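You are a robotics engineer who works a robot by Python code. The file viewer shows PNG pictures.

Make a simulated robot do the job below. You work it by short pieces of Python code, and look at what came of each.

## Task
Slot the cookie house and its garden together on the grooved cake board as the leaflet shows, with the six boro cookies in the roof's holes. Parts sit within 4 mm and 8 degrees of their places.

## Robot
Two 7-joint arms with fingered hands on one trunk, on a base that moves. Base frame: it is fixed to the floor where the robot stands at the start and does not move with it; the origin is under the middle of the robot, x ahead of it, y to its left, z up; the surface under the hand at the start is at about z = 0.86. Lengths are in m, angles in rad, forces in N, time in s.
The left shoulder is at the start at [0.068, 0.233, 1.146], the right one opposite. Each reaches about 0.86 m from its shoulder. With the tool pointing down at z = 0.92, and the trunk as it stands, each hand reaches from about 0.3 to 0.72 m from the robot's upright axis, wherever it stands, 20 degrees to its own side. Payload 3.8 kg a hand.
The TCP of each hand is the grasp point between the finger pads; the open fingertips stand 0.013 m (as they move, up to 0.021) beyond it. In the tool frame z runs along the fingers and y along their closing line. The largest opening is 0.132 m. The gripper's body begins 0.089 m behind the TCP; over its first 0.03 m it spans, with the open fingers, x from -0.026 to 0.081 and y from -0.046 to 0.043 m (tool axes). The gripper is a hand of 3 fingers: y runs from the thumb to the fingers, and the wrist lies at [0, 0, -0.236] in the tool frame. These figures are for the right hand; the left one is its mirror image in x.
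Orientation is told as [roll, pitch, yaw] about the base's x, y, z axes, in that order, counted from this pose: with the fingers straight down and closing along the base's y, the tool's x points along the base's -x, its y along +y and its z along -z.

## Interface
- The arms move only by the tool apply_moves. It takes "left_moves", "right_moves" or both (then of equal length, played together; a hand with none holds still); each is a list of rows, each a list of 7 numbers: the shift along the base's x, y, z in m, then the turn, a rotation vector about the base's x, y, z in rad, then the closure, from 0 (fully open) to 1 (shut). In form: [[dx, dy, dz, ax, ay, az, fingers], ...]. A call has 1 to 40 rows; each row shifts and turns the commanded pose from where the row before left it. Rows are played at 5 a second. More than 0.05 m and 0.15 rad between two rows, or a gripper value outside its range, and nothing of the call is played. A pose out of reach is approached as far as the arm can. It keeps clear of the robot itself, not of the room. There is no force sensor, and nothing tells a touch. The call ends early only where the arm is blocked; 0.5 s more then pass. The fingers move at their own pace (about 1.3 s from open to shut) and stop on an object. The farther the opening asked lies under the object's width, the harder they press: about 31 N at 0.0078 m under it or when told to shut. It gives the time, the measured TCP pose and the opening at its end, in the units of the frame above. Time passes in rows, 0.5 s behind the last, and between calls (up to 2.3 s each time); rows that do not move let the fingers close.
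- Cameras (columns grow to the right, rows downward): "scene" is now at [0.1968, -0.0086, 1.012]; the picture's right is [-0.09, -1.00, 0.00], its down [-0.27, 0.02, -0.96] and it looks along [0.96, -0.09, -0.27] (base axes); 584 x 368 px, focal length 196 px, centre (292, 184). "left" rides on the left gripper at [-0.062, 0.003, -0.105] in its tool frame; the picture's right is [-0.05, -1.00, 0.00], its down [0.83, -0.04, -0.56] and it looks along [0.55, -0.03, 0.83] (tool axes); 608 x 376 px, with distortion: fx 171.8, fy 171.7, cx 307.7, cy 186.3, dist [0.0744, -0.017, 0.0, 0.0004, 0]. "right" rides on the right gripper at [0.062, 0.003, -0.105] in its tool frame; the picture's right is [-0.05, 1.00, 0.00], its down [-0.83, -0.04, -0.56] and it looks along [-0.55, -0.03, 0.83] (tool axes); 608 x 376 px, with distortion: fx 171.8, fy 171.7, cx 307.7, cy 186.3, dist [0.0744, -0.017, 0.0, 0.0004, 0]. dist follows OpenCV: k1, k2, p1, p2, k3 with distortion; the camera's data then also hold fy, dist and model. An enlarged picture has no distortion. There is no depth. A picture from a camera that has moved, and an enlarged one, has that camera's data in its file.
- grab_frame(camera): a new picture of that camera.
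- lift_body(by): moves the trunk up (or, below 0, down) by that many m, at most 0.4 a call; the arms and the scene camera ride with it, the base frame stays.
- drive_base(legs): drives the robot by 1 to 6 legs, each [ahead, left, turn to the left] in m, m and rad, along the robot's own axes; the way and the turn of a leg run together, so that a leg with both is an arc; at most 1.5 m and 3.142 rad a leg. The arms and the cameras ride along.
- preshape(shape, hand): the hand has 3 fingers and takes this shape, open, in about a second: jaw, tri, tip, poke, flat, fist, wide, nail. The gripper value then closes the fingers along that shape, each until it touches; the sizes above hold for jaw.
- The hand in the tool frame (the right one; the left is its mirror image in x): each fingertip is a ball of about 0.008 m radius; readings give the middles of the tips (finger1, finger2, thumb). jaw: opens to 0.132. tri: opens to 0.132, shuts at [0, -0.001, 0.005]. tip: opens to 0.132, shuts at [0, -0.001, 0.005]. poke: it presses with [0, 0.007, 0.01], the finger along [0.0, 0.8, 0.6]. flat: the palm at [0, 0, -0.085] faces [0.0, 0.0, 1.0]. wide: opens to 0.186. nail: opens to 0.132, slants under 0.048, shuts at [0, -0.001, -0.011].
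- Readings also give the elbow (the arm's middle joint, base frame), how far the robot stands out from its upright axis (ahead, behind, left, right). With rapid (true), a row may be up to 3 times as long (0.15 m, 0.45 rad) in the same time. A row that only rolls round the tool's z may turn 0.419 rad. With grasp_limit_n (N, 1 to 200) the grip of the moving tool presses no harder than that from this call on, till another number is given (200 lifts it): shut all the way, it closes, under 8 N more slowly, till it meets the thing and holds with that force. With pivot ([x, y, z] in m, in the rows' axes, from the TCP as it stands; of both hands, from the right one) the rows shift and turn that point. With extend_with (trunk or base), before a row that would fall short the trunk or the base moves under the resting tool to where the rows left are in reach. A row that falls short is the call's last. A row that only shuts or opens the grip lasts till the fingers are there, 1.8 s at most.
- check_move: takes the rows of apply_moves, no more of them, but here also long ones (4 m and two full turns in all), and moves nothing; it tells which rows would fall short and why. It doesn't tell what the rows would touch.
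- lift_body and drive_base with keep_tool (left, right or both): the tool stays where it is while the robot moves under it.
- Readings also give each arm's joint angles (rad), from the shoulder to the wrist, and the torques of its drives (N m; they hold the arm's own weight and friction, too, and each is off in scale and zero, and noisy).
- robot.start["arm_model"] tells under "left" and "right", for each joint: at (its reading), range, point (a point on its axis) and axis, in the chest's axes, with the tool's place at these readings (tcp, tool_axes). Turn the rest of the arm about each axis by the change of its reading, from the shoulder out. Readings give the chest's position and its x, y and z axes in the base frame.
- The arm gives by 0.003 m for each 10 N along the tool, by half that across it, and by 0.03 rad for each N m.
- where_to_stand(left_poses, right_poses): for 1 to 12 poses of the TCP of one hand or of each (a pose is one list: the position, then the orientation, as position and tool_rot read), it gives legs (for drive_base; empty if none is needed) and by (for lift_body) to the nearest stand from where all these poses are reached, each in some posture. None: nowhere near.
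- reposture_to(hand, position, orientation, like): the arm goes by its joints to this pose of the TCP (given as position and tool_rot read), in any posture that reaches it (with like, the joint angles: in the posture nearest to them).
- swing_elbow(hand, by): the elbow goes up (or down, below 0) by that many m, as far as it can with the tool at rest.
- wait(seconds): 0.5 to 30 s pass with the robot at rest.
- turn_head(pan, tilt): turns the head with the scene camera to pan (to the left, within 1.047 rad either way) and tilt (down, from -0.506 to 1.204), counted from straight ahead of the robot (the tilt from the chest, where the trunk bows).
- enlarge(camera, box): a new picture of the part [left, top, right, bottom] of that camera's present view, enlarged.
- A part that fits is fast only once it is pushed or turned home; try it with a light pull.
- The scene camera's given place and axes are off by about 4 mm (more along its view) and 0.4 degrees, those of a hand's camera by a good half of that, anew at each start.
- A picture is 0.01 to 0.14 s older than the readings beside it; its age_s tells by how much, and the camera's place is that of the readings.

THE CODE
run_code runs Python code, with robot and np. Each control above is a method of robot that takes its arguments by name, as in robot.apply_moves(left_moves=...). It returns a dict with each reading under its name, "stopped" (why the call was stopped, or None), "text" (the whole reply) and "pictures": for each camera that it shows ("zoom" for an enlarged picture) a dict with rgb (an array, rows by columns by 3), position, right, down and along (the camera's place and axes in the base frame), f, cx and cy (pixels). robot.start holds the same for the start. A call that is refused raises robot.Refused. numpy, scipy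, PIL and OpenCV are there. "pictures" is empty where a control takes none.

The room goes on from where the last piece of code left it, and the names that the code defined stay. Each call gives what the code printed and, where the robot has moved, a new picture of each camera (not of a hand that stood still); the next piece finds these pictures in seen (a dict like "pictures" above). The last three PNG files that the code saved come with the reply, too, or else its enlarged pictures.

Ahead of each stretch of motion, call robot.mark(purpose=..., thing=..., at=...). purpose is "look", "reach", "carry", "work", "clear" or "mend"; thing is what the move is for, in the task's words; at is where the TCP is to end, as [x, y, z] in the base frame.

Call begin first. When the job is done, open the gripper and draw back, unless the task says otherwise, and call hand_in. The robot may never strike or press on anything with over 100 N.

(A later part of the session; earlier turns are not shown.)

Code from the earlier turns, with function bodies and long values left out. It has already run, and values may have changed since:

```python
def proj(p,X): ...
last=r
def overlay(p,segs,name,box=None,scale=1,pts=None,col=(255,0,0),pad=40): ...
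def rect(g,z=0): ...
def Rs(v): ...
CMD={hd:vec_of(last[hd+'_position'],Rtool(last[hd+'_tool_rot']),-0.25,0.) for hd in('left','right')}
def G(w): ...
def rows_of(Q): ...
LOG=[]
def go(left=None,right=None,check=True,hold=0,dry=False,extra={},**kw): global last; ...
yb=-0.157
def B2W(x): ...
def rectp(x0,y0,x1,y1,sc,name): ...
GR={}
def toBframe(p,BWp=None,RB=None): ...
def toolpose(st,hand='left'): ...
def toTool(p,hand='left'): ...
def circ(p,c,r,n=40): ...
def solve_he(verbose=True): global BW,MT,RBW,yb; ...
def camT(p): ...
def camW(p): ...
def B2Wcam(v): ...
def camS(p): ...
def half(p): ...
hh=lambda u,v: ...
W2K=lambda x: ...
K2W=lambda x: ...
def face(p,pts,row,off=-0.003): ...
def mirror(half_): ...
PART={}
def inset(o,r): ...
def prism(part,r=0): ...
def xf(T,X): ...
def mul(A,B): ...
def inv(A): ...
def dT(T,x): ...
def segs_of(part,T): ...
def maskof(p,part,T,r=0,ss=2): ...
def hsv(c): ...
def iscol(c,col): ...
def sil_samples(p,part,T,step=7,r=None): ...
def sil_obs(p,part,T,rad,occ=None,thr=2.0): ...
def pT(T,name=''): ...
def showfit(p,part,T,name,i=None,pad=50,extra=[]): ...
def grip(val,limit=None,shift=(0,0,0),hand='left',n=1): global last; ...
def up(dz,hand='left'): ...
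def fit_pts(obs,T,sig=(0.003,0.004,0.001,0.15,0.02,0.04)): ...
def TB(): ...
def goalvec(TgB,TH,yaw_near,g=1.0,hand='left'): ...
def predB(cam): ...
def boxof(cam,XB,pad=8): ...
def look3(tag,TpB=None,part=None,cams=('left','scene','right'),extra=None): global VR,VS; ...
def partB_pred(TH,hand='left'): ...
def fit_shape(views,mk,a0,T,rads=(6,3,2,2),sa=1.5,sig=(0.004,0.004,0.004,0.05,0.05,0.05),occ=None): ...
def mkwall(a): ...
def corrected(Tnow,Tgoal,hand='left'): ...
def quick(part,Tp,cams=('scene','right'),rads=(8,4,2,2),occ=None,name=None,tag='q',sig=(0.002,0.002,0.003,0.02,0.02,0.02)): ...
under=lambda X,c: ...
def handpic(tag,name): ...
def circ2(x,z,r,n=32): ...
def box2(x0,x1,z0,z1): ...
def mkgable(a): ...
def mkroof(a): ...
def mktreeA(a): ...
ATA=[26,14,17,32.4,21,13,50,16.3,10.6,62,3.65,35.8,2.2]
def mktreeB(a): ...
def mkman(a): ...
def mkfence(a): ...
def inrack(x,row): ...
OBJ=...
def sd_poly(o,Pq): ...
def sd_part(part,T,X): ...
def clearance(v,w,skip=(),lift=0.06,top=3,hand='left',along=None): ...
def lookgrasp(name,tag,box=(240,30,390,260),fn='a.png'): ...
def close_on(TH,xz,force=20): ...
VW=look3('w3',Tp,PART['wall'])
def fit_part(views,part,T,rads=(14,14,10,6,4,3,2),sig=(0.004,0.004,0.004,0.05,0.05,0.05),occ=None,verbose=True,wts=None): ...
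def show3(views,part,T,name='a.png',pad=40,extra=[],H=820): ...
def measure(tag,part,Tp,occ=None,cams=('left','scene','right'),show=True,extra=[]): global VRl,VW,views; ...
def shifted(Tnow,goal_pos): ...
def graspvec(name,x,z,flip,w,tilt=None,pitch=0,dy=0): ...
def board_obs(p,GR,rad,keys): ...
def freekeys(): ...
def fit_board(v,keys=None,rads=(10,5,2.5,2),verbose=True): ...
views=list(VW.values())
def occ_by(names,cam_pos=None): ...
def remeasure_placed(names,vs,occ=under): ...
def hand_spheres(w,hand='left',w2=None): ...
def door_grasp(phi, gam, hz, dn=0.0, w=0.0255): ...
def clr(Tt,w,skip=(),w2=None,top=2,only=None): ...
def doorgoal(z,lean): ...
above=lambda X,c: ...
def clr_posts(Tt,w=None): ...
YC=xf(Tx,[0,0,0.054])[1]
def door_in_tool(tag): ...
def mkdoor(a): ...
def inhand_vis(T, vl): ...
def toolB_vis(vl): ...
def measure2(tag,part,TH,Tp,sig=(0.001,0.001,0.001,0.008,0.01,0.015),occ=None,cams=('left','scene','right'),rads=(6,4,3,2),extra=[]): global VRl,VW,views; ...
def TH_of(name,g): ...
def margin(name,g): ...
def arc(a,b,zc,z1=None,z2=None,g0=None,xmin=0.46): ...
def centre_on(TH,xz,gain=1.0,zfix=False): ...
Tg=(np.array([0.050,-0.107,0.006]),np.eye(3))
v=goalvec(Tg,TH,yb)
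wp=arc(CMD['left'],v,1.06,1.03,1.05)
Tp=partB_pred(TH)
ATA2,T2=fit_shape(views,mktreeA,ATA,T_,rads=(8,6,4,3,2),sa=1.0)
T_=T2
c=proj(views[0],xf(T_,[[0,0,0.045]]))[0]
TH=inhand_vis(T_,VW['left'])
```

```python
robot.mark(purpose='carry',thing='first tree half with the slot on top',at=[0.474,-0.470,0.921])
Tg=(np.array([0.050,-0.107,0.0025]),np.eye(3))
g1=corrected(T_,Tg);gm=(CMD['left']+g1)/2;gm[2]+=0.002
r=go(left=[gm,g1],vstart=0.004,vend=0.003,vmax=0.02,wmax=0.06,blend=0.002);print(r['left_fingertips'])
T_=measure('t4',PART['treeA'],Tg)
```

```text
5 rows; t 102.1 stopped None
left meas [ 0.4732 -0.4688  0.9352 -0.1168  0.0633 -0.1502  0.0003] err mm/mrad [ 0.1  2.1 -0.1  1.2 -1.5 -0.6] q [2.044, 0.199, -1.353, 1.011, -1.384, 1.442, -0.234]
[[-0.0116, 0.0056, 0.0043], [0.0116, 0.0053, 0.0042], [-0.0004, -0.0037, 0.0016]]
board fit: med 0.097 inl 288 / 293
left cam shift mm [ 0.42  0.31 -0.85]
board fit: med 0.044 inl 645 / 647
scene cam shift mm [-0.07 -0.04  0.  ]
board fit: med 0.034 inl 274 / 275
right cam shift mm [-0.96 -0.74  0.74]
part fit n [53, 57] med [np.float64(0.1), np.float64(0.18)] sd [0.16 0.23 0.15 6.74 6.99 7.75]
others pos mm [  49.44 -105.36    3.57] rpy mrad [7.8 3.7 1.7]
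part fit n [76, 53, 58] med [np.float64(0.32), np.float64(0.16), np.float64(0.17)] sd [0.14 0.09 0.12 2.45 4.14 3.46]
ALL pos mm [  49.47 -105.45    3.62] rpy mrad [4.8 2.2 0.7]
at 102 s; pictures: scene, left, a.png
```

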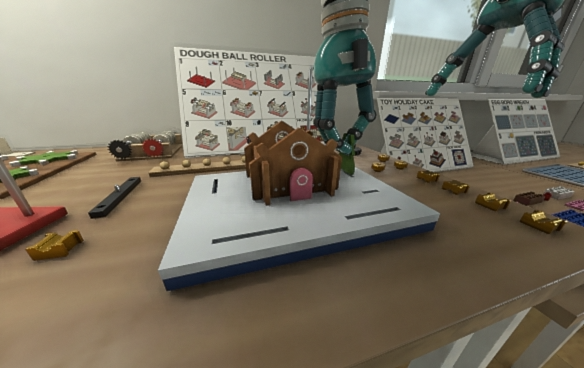

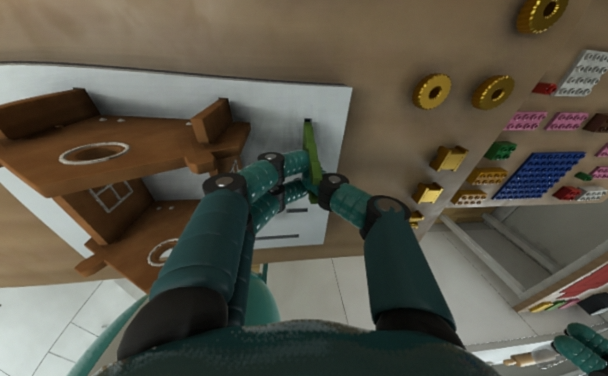

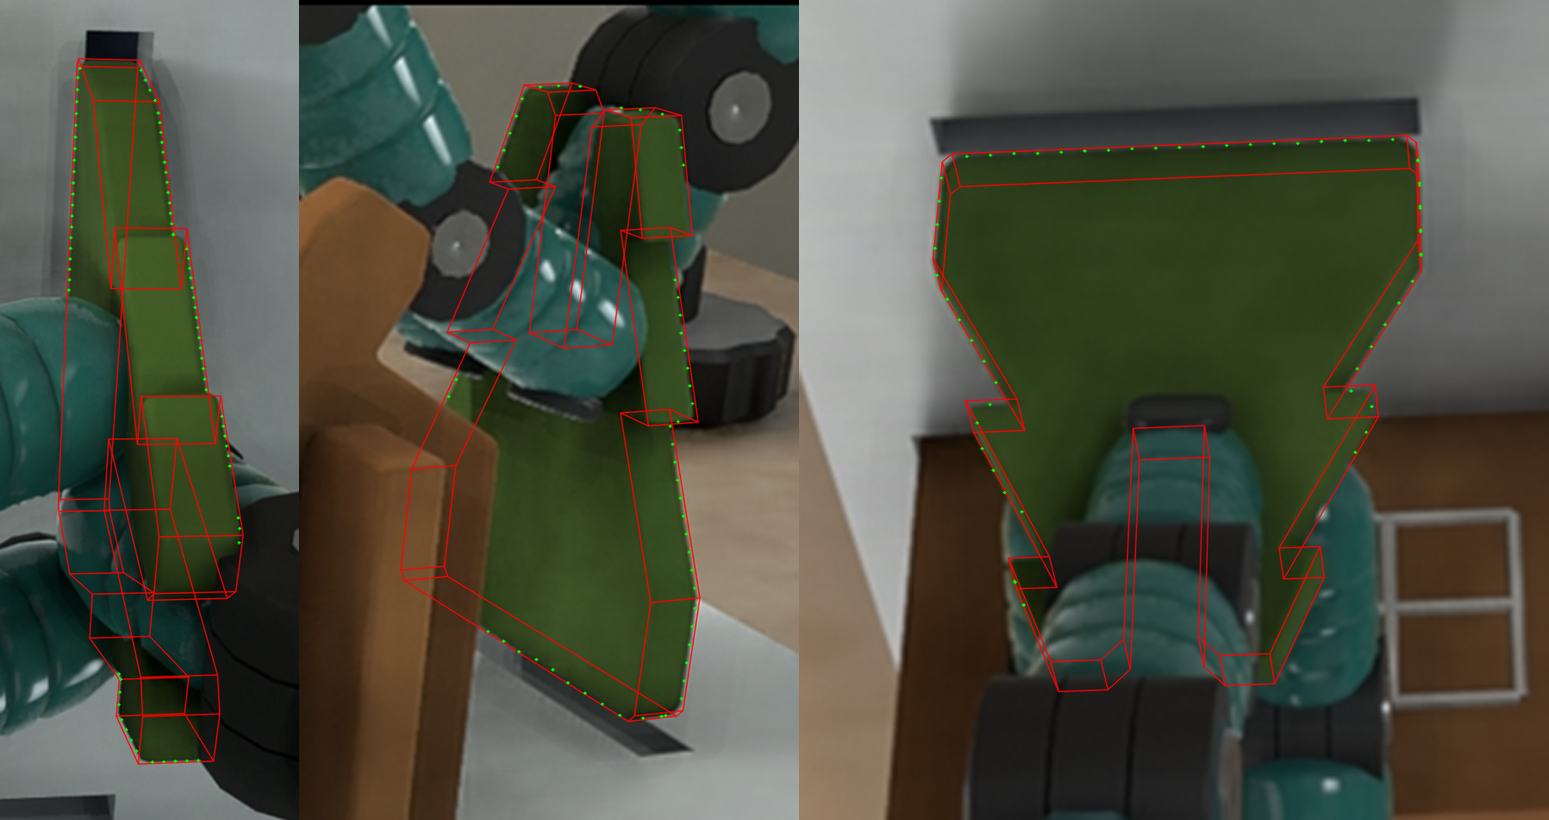

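```python
TH=inhand_vis(T_,VW['left'])
r=go(left=[shifted(T_,[0.050,-0.107,0.0015])],vstart=0.0015,vend=0.0015,vmax=0.002)
T_=measure2('t5',PART['treeA'],TH,(np.array([0.05,-0.107,0.0015]),np.eye(3)),extra=[rect(GR['treeR'])])
```

```text
2 rows; t 102.9 stopped None
left meas [ 0.4738 -0.4701  0.9329 -0.1155  0.0659 -0.148   0.0003] err mm/mrad [ 0.4  2.4 -0.3  2.5  1.1  1.5] q [2.042, 0.188, -1.354, 0.995, -1.384, 1.44, -0.239]
board fit: med 0.107 inl 307 / 309
left cam shift mm [-0.55 -0.79 -0.81]
board fit: med 0.045 inl 638 / 640
scene cam shift mm [ 0.04 -0.05 -0.01]
board fit: med 0.038 inl 255 / 255
right cam shift mm [-0.84 -0.67  0.81]
by hand pos mm [  49.3  -107.5     1.27] rpy mrad [ 5.8  3.9 -0.1]
part fit n [57, 51, 53] med [np.float64(0.15), np.float64(0.12), np.float64(0.3)] sd [0.13 0.1  0.11 2.44 3.19 3.18]
ALL pos mm [  49.26 -107.48    1.16] rpy mrad [6.5 3.7 0.4]
at 103 s; pictures: scene, a.png
```

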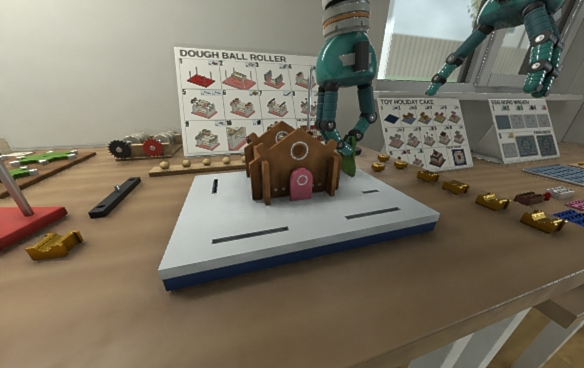

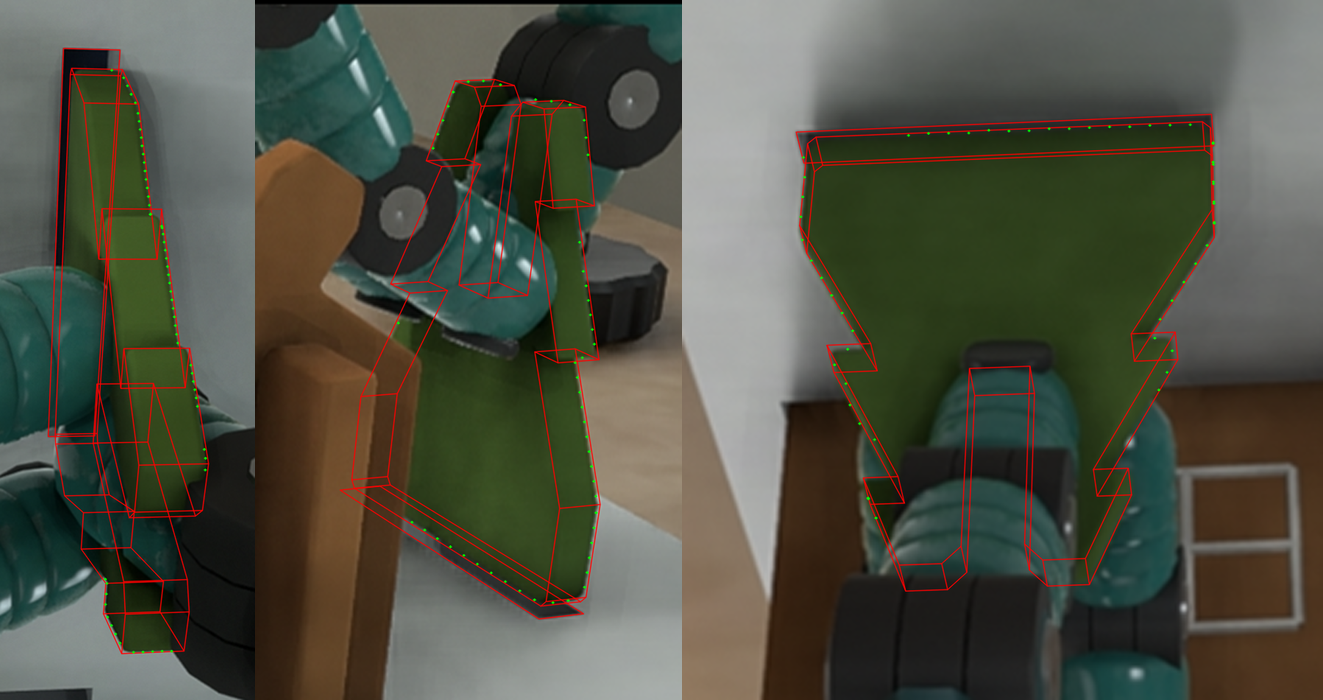

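```python
r=go(left=[shifted(T_,[0.0499,-0.1070,0.0002]),shifted(T_,[0.0500,-0.1069,-0.003])],vstart=0.001,vend=0.0015,vmax=0.0015,blend=0.0003)
T_=measure2('t6',PART['treeA'],TH,(np.array([0.05,-0.107,-0.003]),np.eye(3)),extra=[rect(GR['treeR'])],occ=under)
```

```text
3 rows; t 103.9 stopped None
left meas [ 0.4751 -0.4695  0.9279 -0.1155  0.0659 -0.148   0.0003] err mm/mrad [ 0.9  2.5 -1.1  2.5  1.1  1.5] q [2.035, 0.187, -1.358, 0.99, -1.388, 1.436, -0.246]
board fit: med 0.109 inl 280 / 290
left cam shift mm [ 0.09 -1.23  0.02]
board fit: med 0.043 inl 629 / 632
scene cam shift mm [-0.    0.04 -0.02]
board fit: med 0.037 inl 251 / 252
right cam shift mm [-0.83 -0.64  0.69]
by hand pos mm [  51.13 -106.95   -2.92] rpy mrad [ 7.1  3.9 -0.3]
part fit n [54, 38, 31] med [np.float64(0.14), np.float64(0.12), np.float64(0.22)] sd [0.18 0.13 0.16 3.27 4.89 3.8 ]
ALL pos mm [  50.82 -106.79   -2.92] rpy mrad [11.  10.8  1.1]
at 104 s; pictures: scene, left, a.png
```

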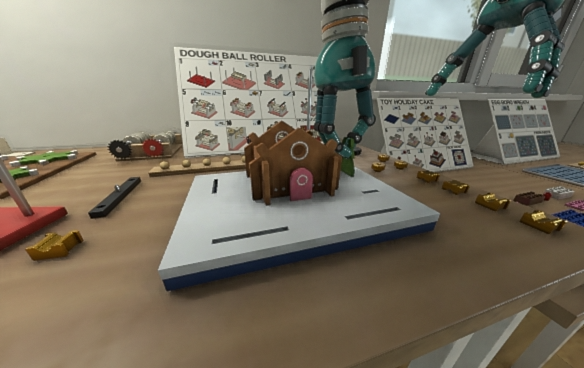

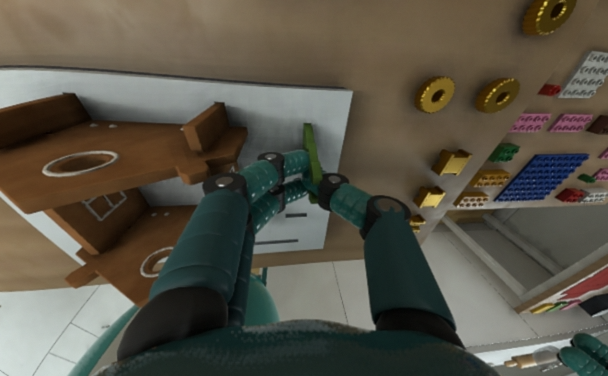

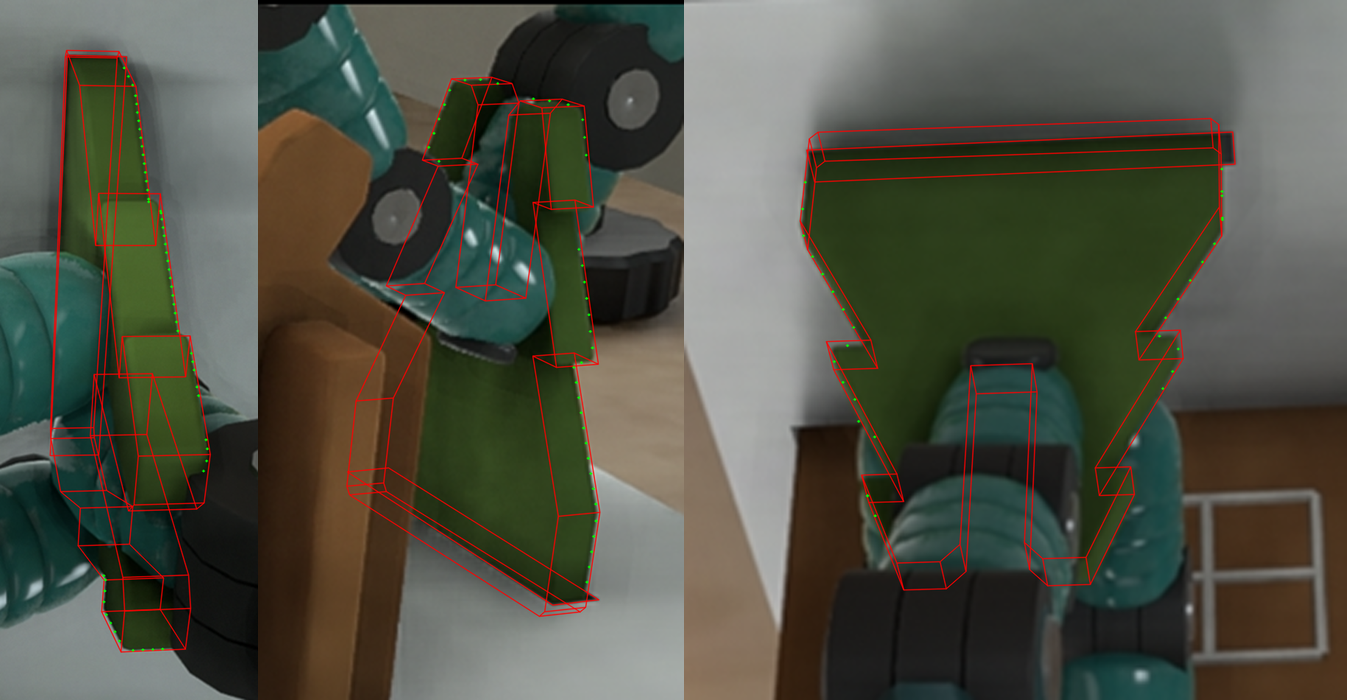

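```python
r=go(left=[shifted(T_,[0.0504,-0.1068,-0.0104])],vstart=0.002,vend=0.002,vmax=0.003)
T_=measure2('t7',PART['treeA'],TH,(np.array([0.05,-0.107,-0.01]),np.eye(3)),occ=under,cams=('left','right'))
robot.mark(purpose='clear',thing='first tree half with the slot on top',at=[float(x) for x in up(0.04)[:3]])
r=grip(G(0.002),n=3)
T_=measure('t8',PART['treeA'],T_,occ=under)
c=proj(views[0],xf(T_,[[0,0,0.045]]))[0];overlay(views[0],[],'b.png',box=[c[0]-250,c[1]-300,c[0]+250,c[1]+250],scale=1.5)
print('tips in tree',xf(inv(inhand_vis(T_,VW['left'])),last['left_fingertips'])*1000)
```

```text
3 rows; t 104.7 stopped None
left meas [ 0.4746 -0.4714  0.9201 -0.1155  0.0659 -0.148   0.0003] err mm/mrad [ 0.8  0.6 -1.5  2.5  1.1  1.5] q [2.026, 0.182, -1.365, 0.988, -1.395, 1.426, -0.246]
board fit: med 0.077 inl 282 / 286
left cam shift mm [-0.17  0.49  1.22]
board fit: med 0.045 inl 242 / 243
right cam shift mm [-0.88 -0.49  0.51]
by hand pos mm [  50.84 -107.59   -9.56] rpy mrad [4.7 2.8 0.4]
part fit n [51, 29] med [np.float64(0.15), np.float64(0.19)] sd [0.16 0.3  0.21 5.79 4.08 7.45]
ALL pos mm [  50.76 -107.17   -9.63] rpy mrad [15.3  2.6  2.4]
t 105.5 stopped None
left meas [ 0.4747 -0.4714  0.9201 -0.1155  0.0659 -0.148   0.0003] err mm/mrad [ 0.9  0.6 -1.5  2.5  1.1  1.5] q [2.026, 0.182, -1.365, 0.99, -1.395, 1.426, -0.246]
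[[-0.0116, 0.0056, 0.0043], [0.0116, 0.0053, 0.0042], [-0.0004, -0.0037, 0.0016]]
board fit: med 0.062 inl 282 / 286
left cam shift mm [-0.29  0.51  1.31]
board fit: med 0.043 inl 628 / 631
scene cam shift mm [-0.05  0.02  0.03]
board fit: med 0.035 inl 245 / 246
right cam shift mm [-0.87 -0.64  0.68]
part fit n [34, 26] med [np.float64(0.11), np.float64(0.24)] sd [ 0.25  0.6   0.23 14.1  11.87 17.29]
others pos mm [  50.81 -106.94   -9.81] rpy mrad [20.1  2.5  8.9]
part fit n [50, 34, 27] med [np.float64(0.17), np.float64(0.08), np.float64(0.21)] sd [0.19 0.16 0.17 3.67 5.33 4.12]
ALL pos mm [  50.84 -107.14   -9.73] rpy mrad [15.4 -0.1  2.7]
tips in tree [[ 10.863    8.3184  41.0803]
 [-12.3059   8.0348  42.2888]
 [ -0.1429  -0.5218  45.5458]]
at 106 s; pictures: scene, left, a.png, b.png
```

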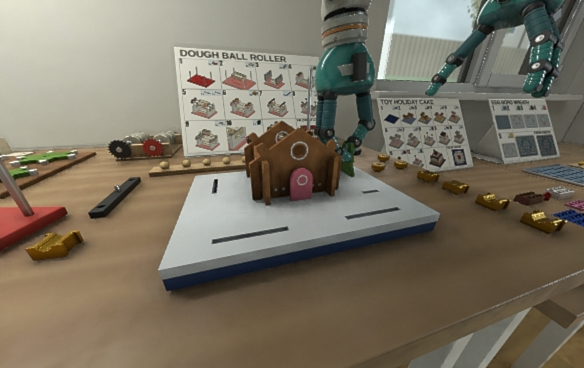

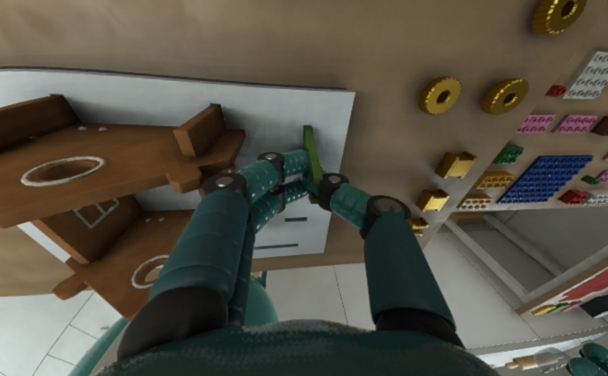

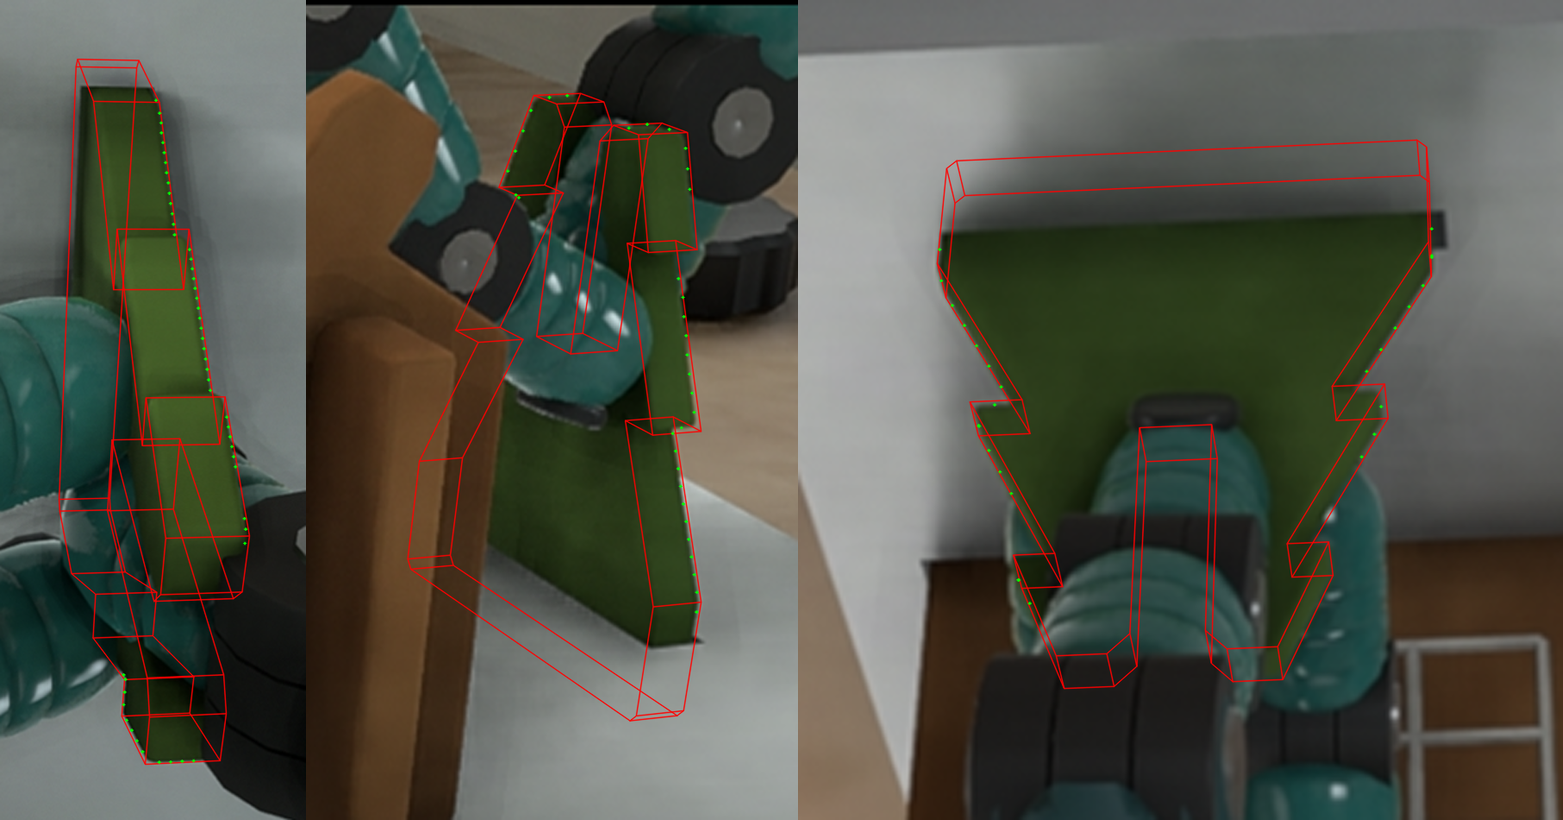

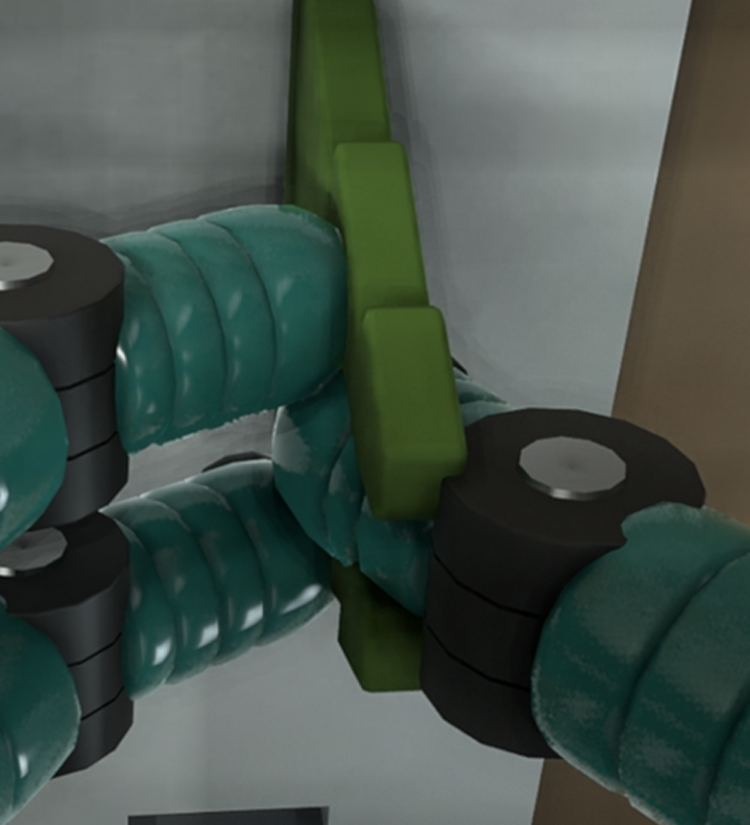

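```python
r=grip(G(0.005),n=3)
T_=measure('t9',PART['treeA'],T_,occ=under)
c=proj(views[0],xf(T_,[[0,0,0.045]]))[0];overlay(views[0],[],'b.png',box=[c[0]-250,c[1]-300,c[0]+250,c[1]+250],scale=1.5)
print('tips in tree',xf(inv(inhand_vis(T_,VW['left'])),last['left_fingertips'])*1000)
```

```text
t 106.8 stopped None
left meas [ 0.4749 -0.4709  0.9201 -0.1135  0.0656 -0.1481  0.0042] err mm/mrad [ 1.1  1.1 -1.5  4.5  0.8  1.5] q [2.026, 0.183, -1.365, 0.99, -1.395, 1.426, -0.244]
[[-0.012, 0.0093, 0.0041], [0.0116, 0.0088, 0.0031], [0.0004, -0.0056, 0.002]]
board fit: med 0.093 inl 284 / 288
left cam shift mm [-0.12  0.53  0.98]
board fit: med 0.045 inl 626 / 630
scene cam shift mm [ 0.06  0.04 -0.03]
board fit: med 0.037 inl 239 / 240
right cam shift mm [-0.88 -0.63  0.71]
part fit n [36, 26] med [np.float64(0.12), np.float64(0.19)] sd [ 0.24  0.56  0.2  13.77 11.44 15.61]
others pos mm [  50.49 -106.71   -9.18] rpy mrad [56.  11.2  6.9]
part fit n [58, 36, 26] med [np.float64(0.17), np.float64(0.13), np.float64(0.25)] sd [0.2  0.15 0.14 3.76 5.61 4.22]
ALL pos mm [  50.51 -106.83   -9.21] rpy mrad [52.8 11.   4.1]
tips in tree [[ 11.2758  13.599   39.6614]
 [-12.2702  13.3443  41.5925]
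 [ -0.985   -0.6762  44.7672]]
at 107 s; pictures: scene, left, a.png, b.png
```

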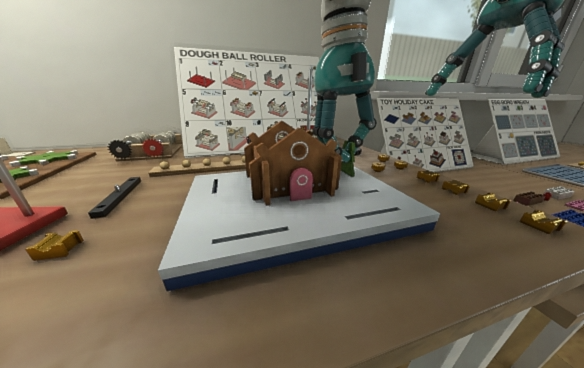

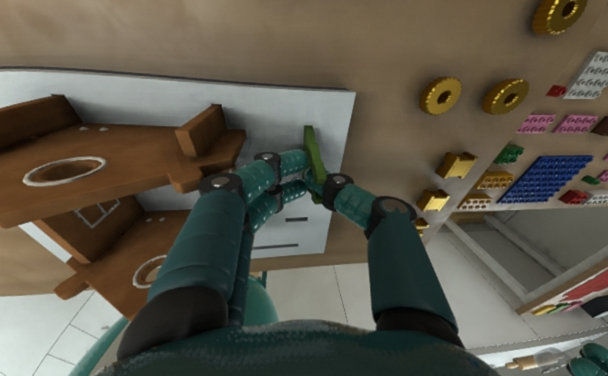

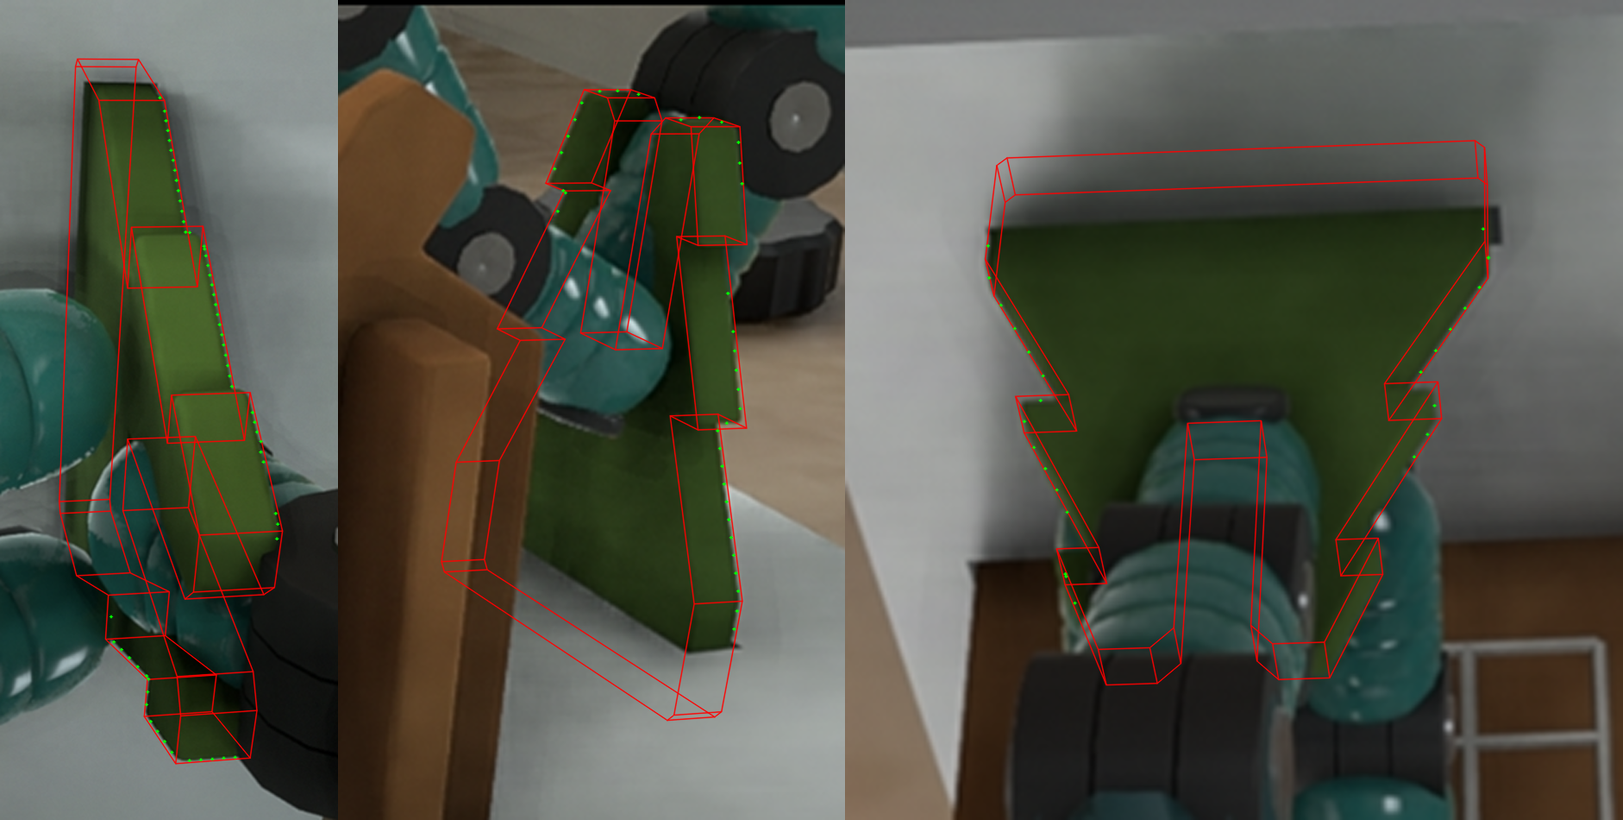

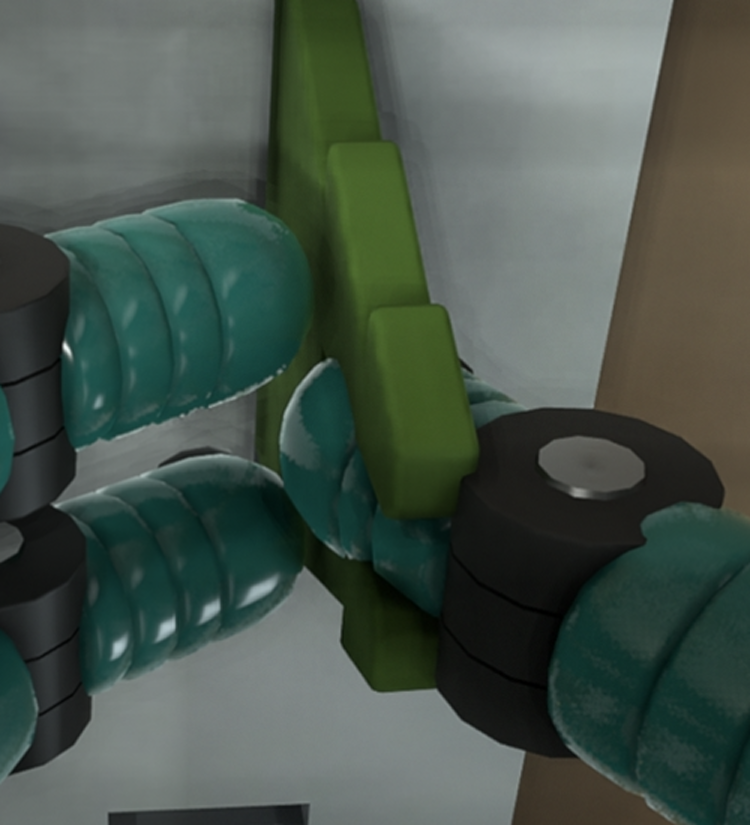

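```python
for c_,l_ in LOG[-5:]: print(l_['time_s'],l_['left_joint torques'])
pT(toolB_vis(VW['left']),'tool');print(VW['scene']['position']*1000,VW['right']['position']*1000)
robot.mark(purpose='mend',thing='first tree half with the slot on top',at=[float(x) for x in CMD['left'][:3]])
r=grip(G(0.009),n=4);print(r['left_joint torques'])
T_=measure('t10',PART['treeA'],T_,occ=under)
pT(toolB_vis(VW['left']),'tool');print(VW['scene']['position']*1000,VW['right']['position']*1000)
c=proj(views[0],xf(T_,[[0,0,0.045]]))[0];overlay(views[0],[],'b.png',box=[c[0]-450,c[1]-300,c[0]+250,c[1]+250],scale=1.5)
print('tips in tree',xf(inv(inhand_vis(T_,VW['left'])),last['left_fingertips'])*1000)
```

```text
102.9 [14.5, 5.57, 5.51, 0.05, 0.11, -0.23, 0.29]
103.9 [13.86, 5.67, 5.73, -0.19, 0.0, -0.13, 0.22]
104.7 [14.09, 5.7, 5.5, 0.44, 0.08, -0.2, 0.27]
105.5 [13.92, 5.85, 5.52, 0.02, 0.14, -0.17, 0.25]
106.8 [14.3, 5.69, 5.92, 0.14, 0.2, -0.25, 0.26]
tool pos mm [  50.47 -104.07   36.75] rpy mrad [-3019.8   -47.5 -3138.3]
[-231.6866   76.5183  118.8414] [  15.055  -402.8099  224.6817]
t 107.8 stopped None
left meas [ 0.4749 -0.4702  0.9212 -0.1135  0.0656 -0.1481  0.0078] err mm/mrad [ 1.1  1.8 -0.4  4.5  0.8  1.5] q [2.026, 0.183, -1.365, 0.991, -1.395, 1.426, -0.246]
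[[-0.0123, 0.0099, 0.0041], [0.0117, 0.0097, 0.0044], [0.0005, -0.0095, 0.0015]]
[14.39, 5.58, 6.14, 0.48, 0.25, -0.55, 0.25]
board fit: med 0.142 inl 241 / 275
left cam shift mm [-0.52 -1.17 -2.55]
board fit: med 0.046 inl 626 / 631
scene cam shift mm [0.   0.13 0.02]
board fit: med 0.031 inl 238 / 239
right cam shift mm [-0.85 -0.71  0.7 ]
part fit n [37, 27] med [np.float64(0.09), np.float64(0.21)] sd [ 0.26  0.63  0.26 16.9  13.66 16.31]
others pos mm [  50.35 -106.37   -9.03] rpy mrad [103.3   8.3   3.3]
part fit n [64, 37, 26] med [np.float64(0.6), np.float64(0.12), np.float64(0.43)] sd [0.25 0.2  0.18 5.15 7.19 5.87]
ALL pos mm [  50.33 -106.49   -9.2 ] rpy mrad [105.4  17.5   2.4]
tool pos mm [  49.18 -104.65   34.78] rpy mrad [-3022.1   -54.9 -3141.1]
[-231.6818   76.6493  118.858 ] [  15.0508 -402.6902  224.6761]
tips in tree [[ 10.1927  15.12    36.8522]
 [-13.8012  14.9976  37.4909]
 [ -2.4515  -3.1382  44.1818]]
at 108 s; pictures: scene, a.png, b.png
```

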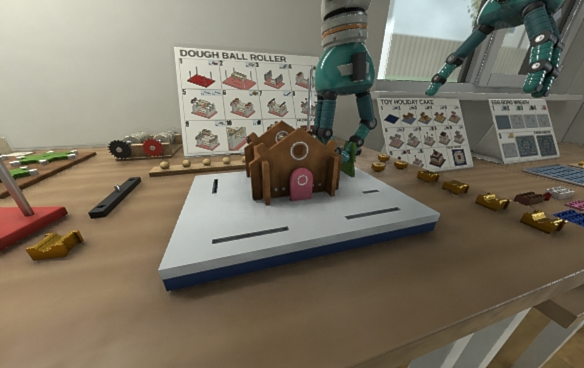

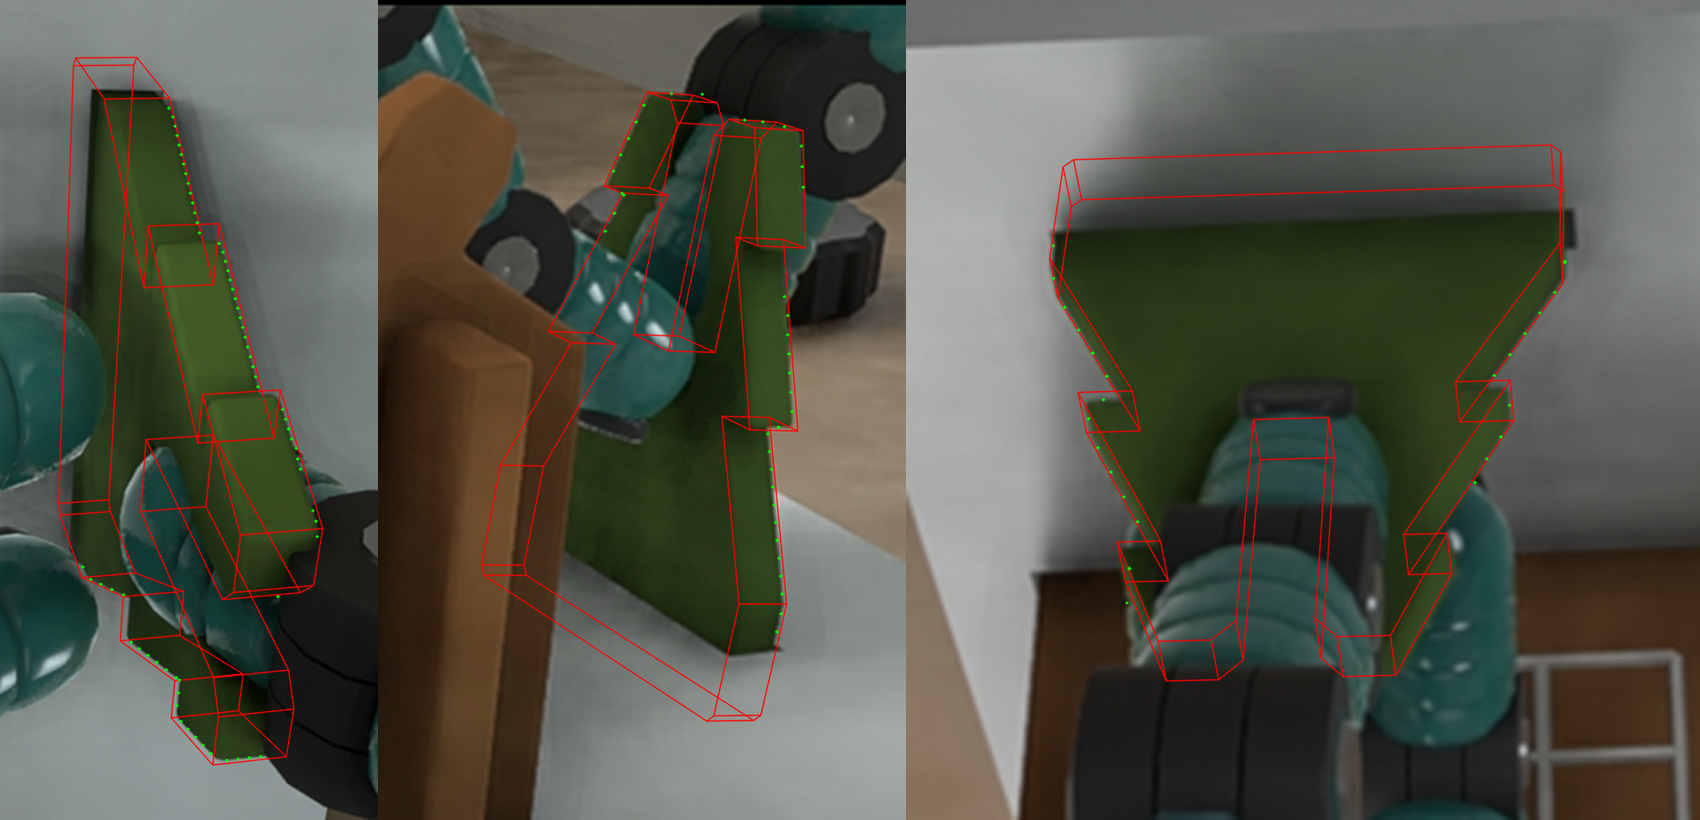

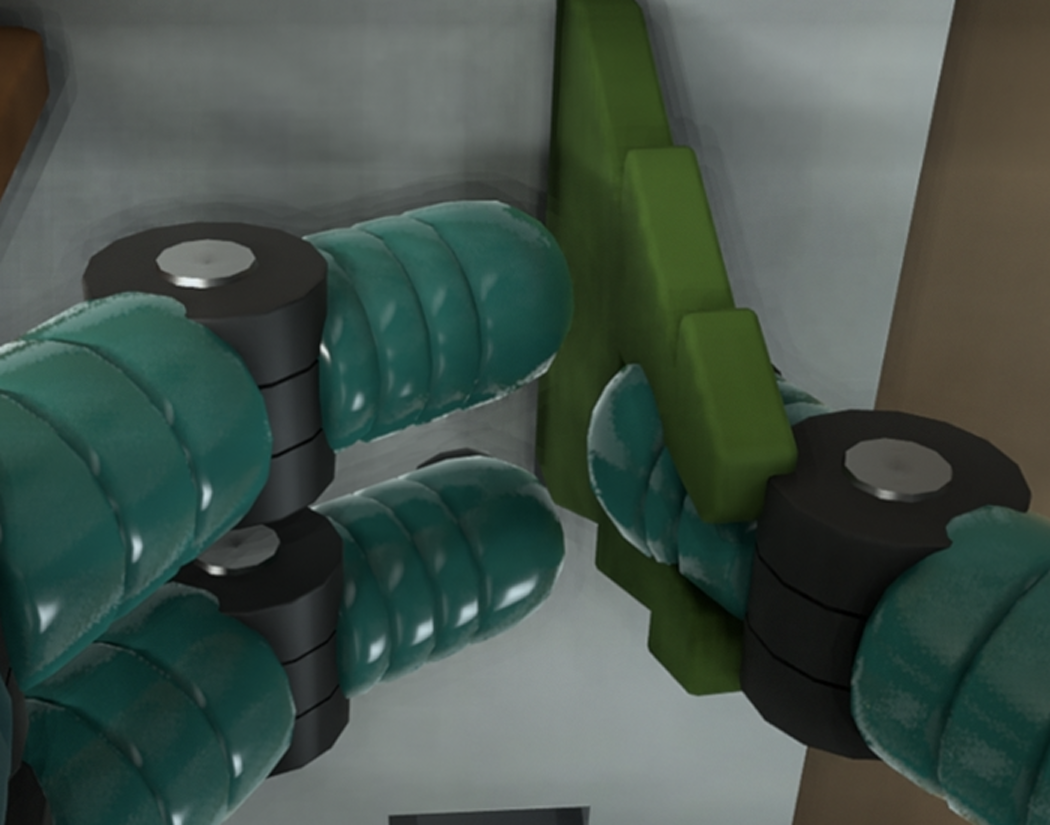

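```python
v=CMD['left'].copy();v[:3]+=RBW@[0,-0.0025,0];v[6]=G(0.013)
r=go(left=[v],vstart=0.0005,vend=0.0005,vmax=0.0005,hold=3,check=False);print(r['left_joint torques'],r['left_fingertips'])
T_=measure('t11',PART['treeA'],T_,occ=under)
print(VW['scene']['position']*1000,VW['right']['position']*1000)
c=proj(views[0],xf(T_,[[0,0,0.045]]))[0];overlay(views[0],[],'b.png',box=[c[0]-450,c[1]-300,c[0]+250,c[1]+250],scale=1.5)
print('tips in tree',xf(inv(inhand_vis(T_,VW['left'])),last['left_fingertips'])*1000)
```

```text
9 rows; t 110.1 stopped None
left meas [ 0.4743 -0.4707  0.9212 -0.1153  0.0661 -0.15    0.0128] err mm/mrad [ 0.9  3.7 -0.4  2.7  1.3 -0.5] q [2.026, 0.178, -1.365, 0.986, -1.395, 1.424, -0.244]
[14.04, 5.9, 5.5, -0.04, 0.14, -0.24, 0.23] [[-0.0122, 0.0162, 0.0067], [0.0121, 0.0142, 0.0052], [0.0006, -0.0232, 0.0065]]
board fit: med 0.097 inl 296 / 298
left cam shift mm [-0.57  0.04 -0.55]
board fit: med 0.045 inl 625 / 630
scene cam shift mm [-0.64  0.67  0.04]
board fit: med 0.046 inl 248 / 250
right cam shift mm [0.51 1.23 0.76]
part fit n [41, 27] med [np.float64(0.18), np.float64(0.27)] sd [ 0.25  0.53  0.19 12.62 11.56 14.58]
others pos mm [  50.23 -106.9    -9.82] rpy mrad [-61.5  -2.   10.4]
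part fit n [81, 41, 27] med [np.float64(0.18), np.float64(0.26), np.float64(0.37)] sd [0.23 0.14 0.23 3.17 8.45 3.23]
ALL pos mm [  50.39 -107.38   -9.67] rpy mrad [-80.1 -20.    3.5]
[-232.321    77.3216  118.8932] [  15.6752 -401.0865  224.9318]
tips in tree [[ 11.5648  14.9731  37.8587]
 [-12.5592  12.8608  41.0697]
 [ -0.7872 -24.4743  40.6113]]
at 110 s; pictures: scene, left, a.png, b.png
```

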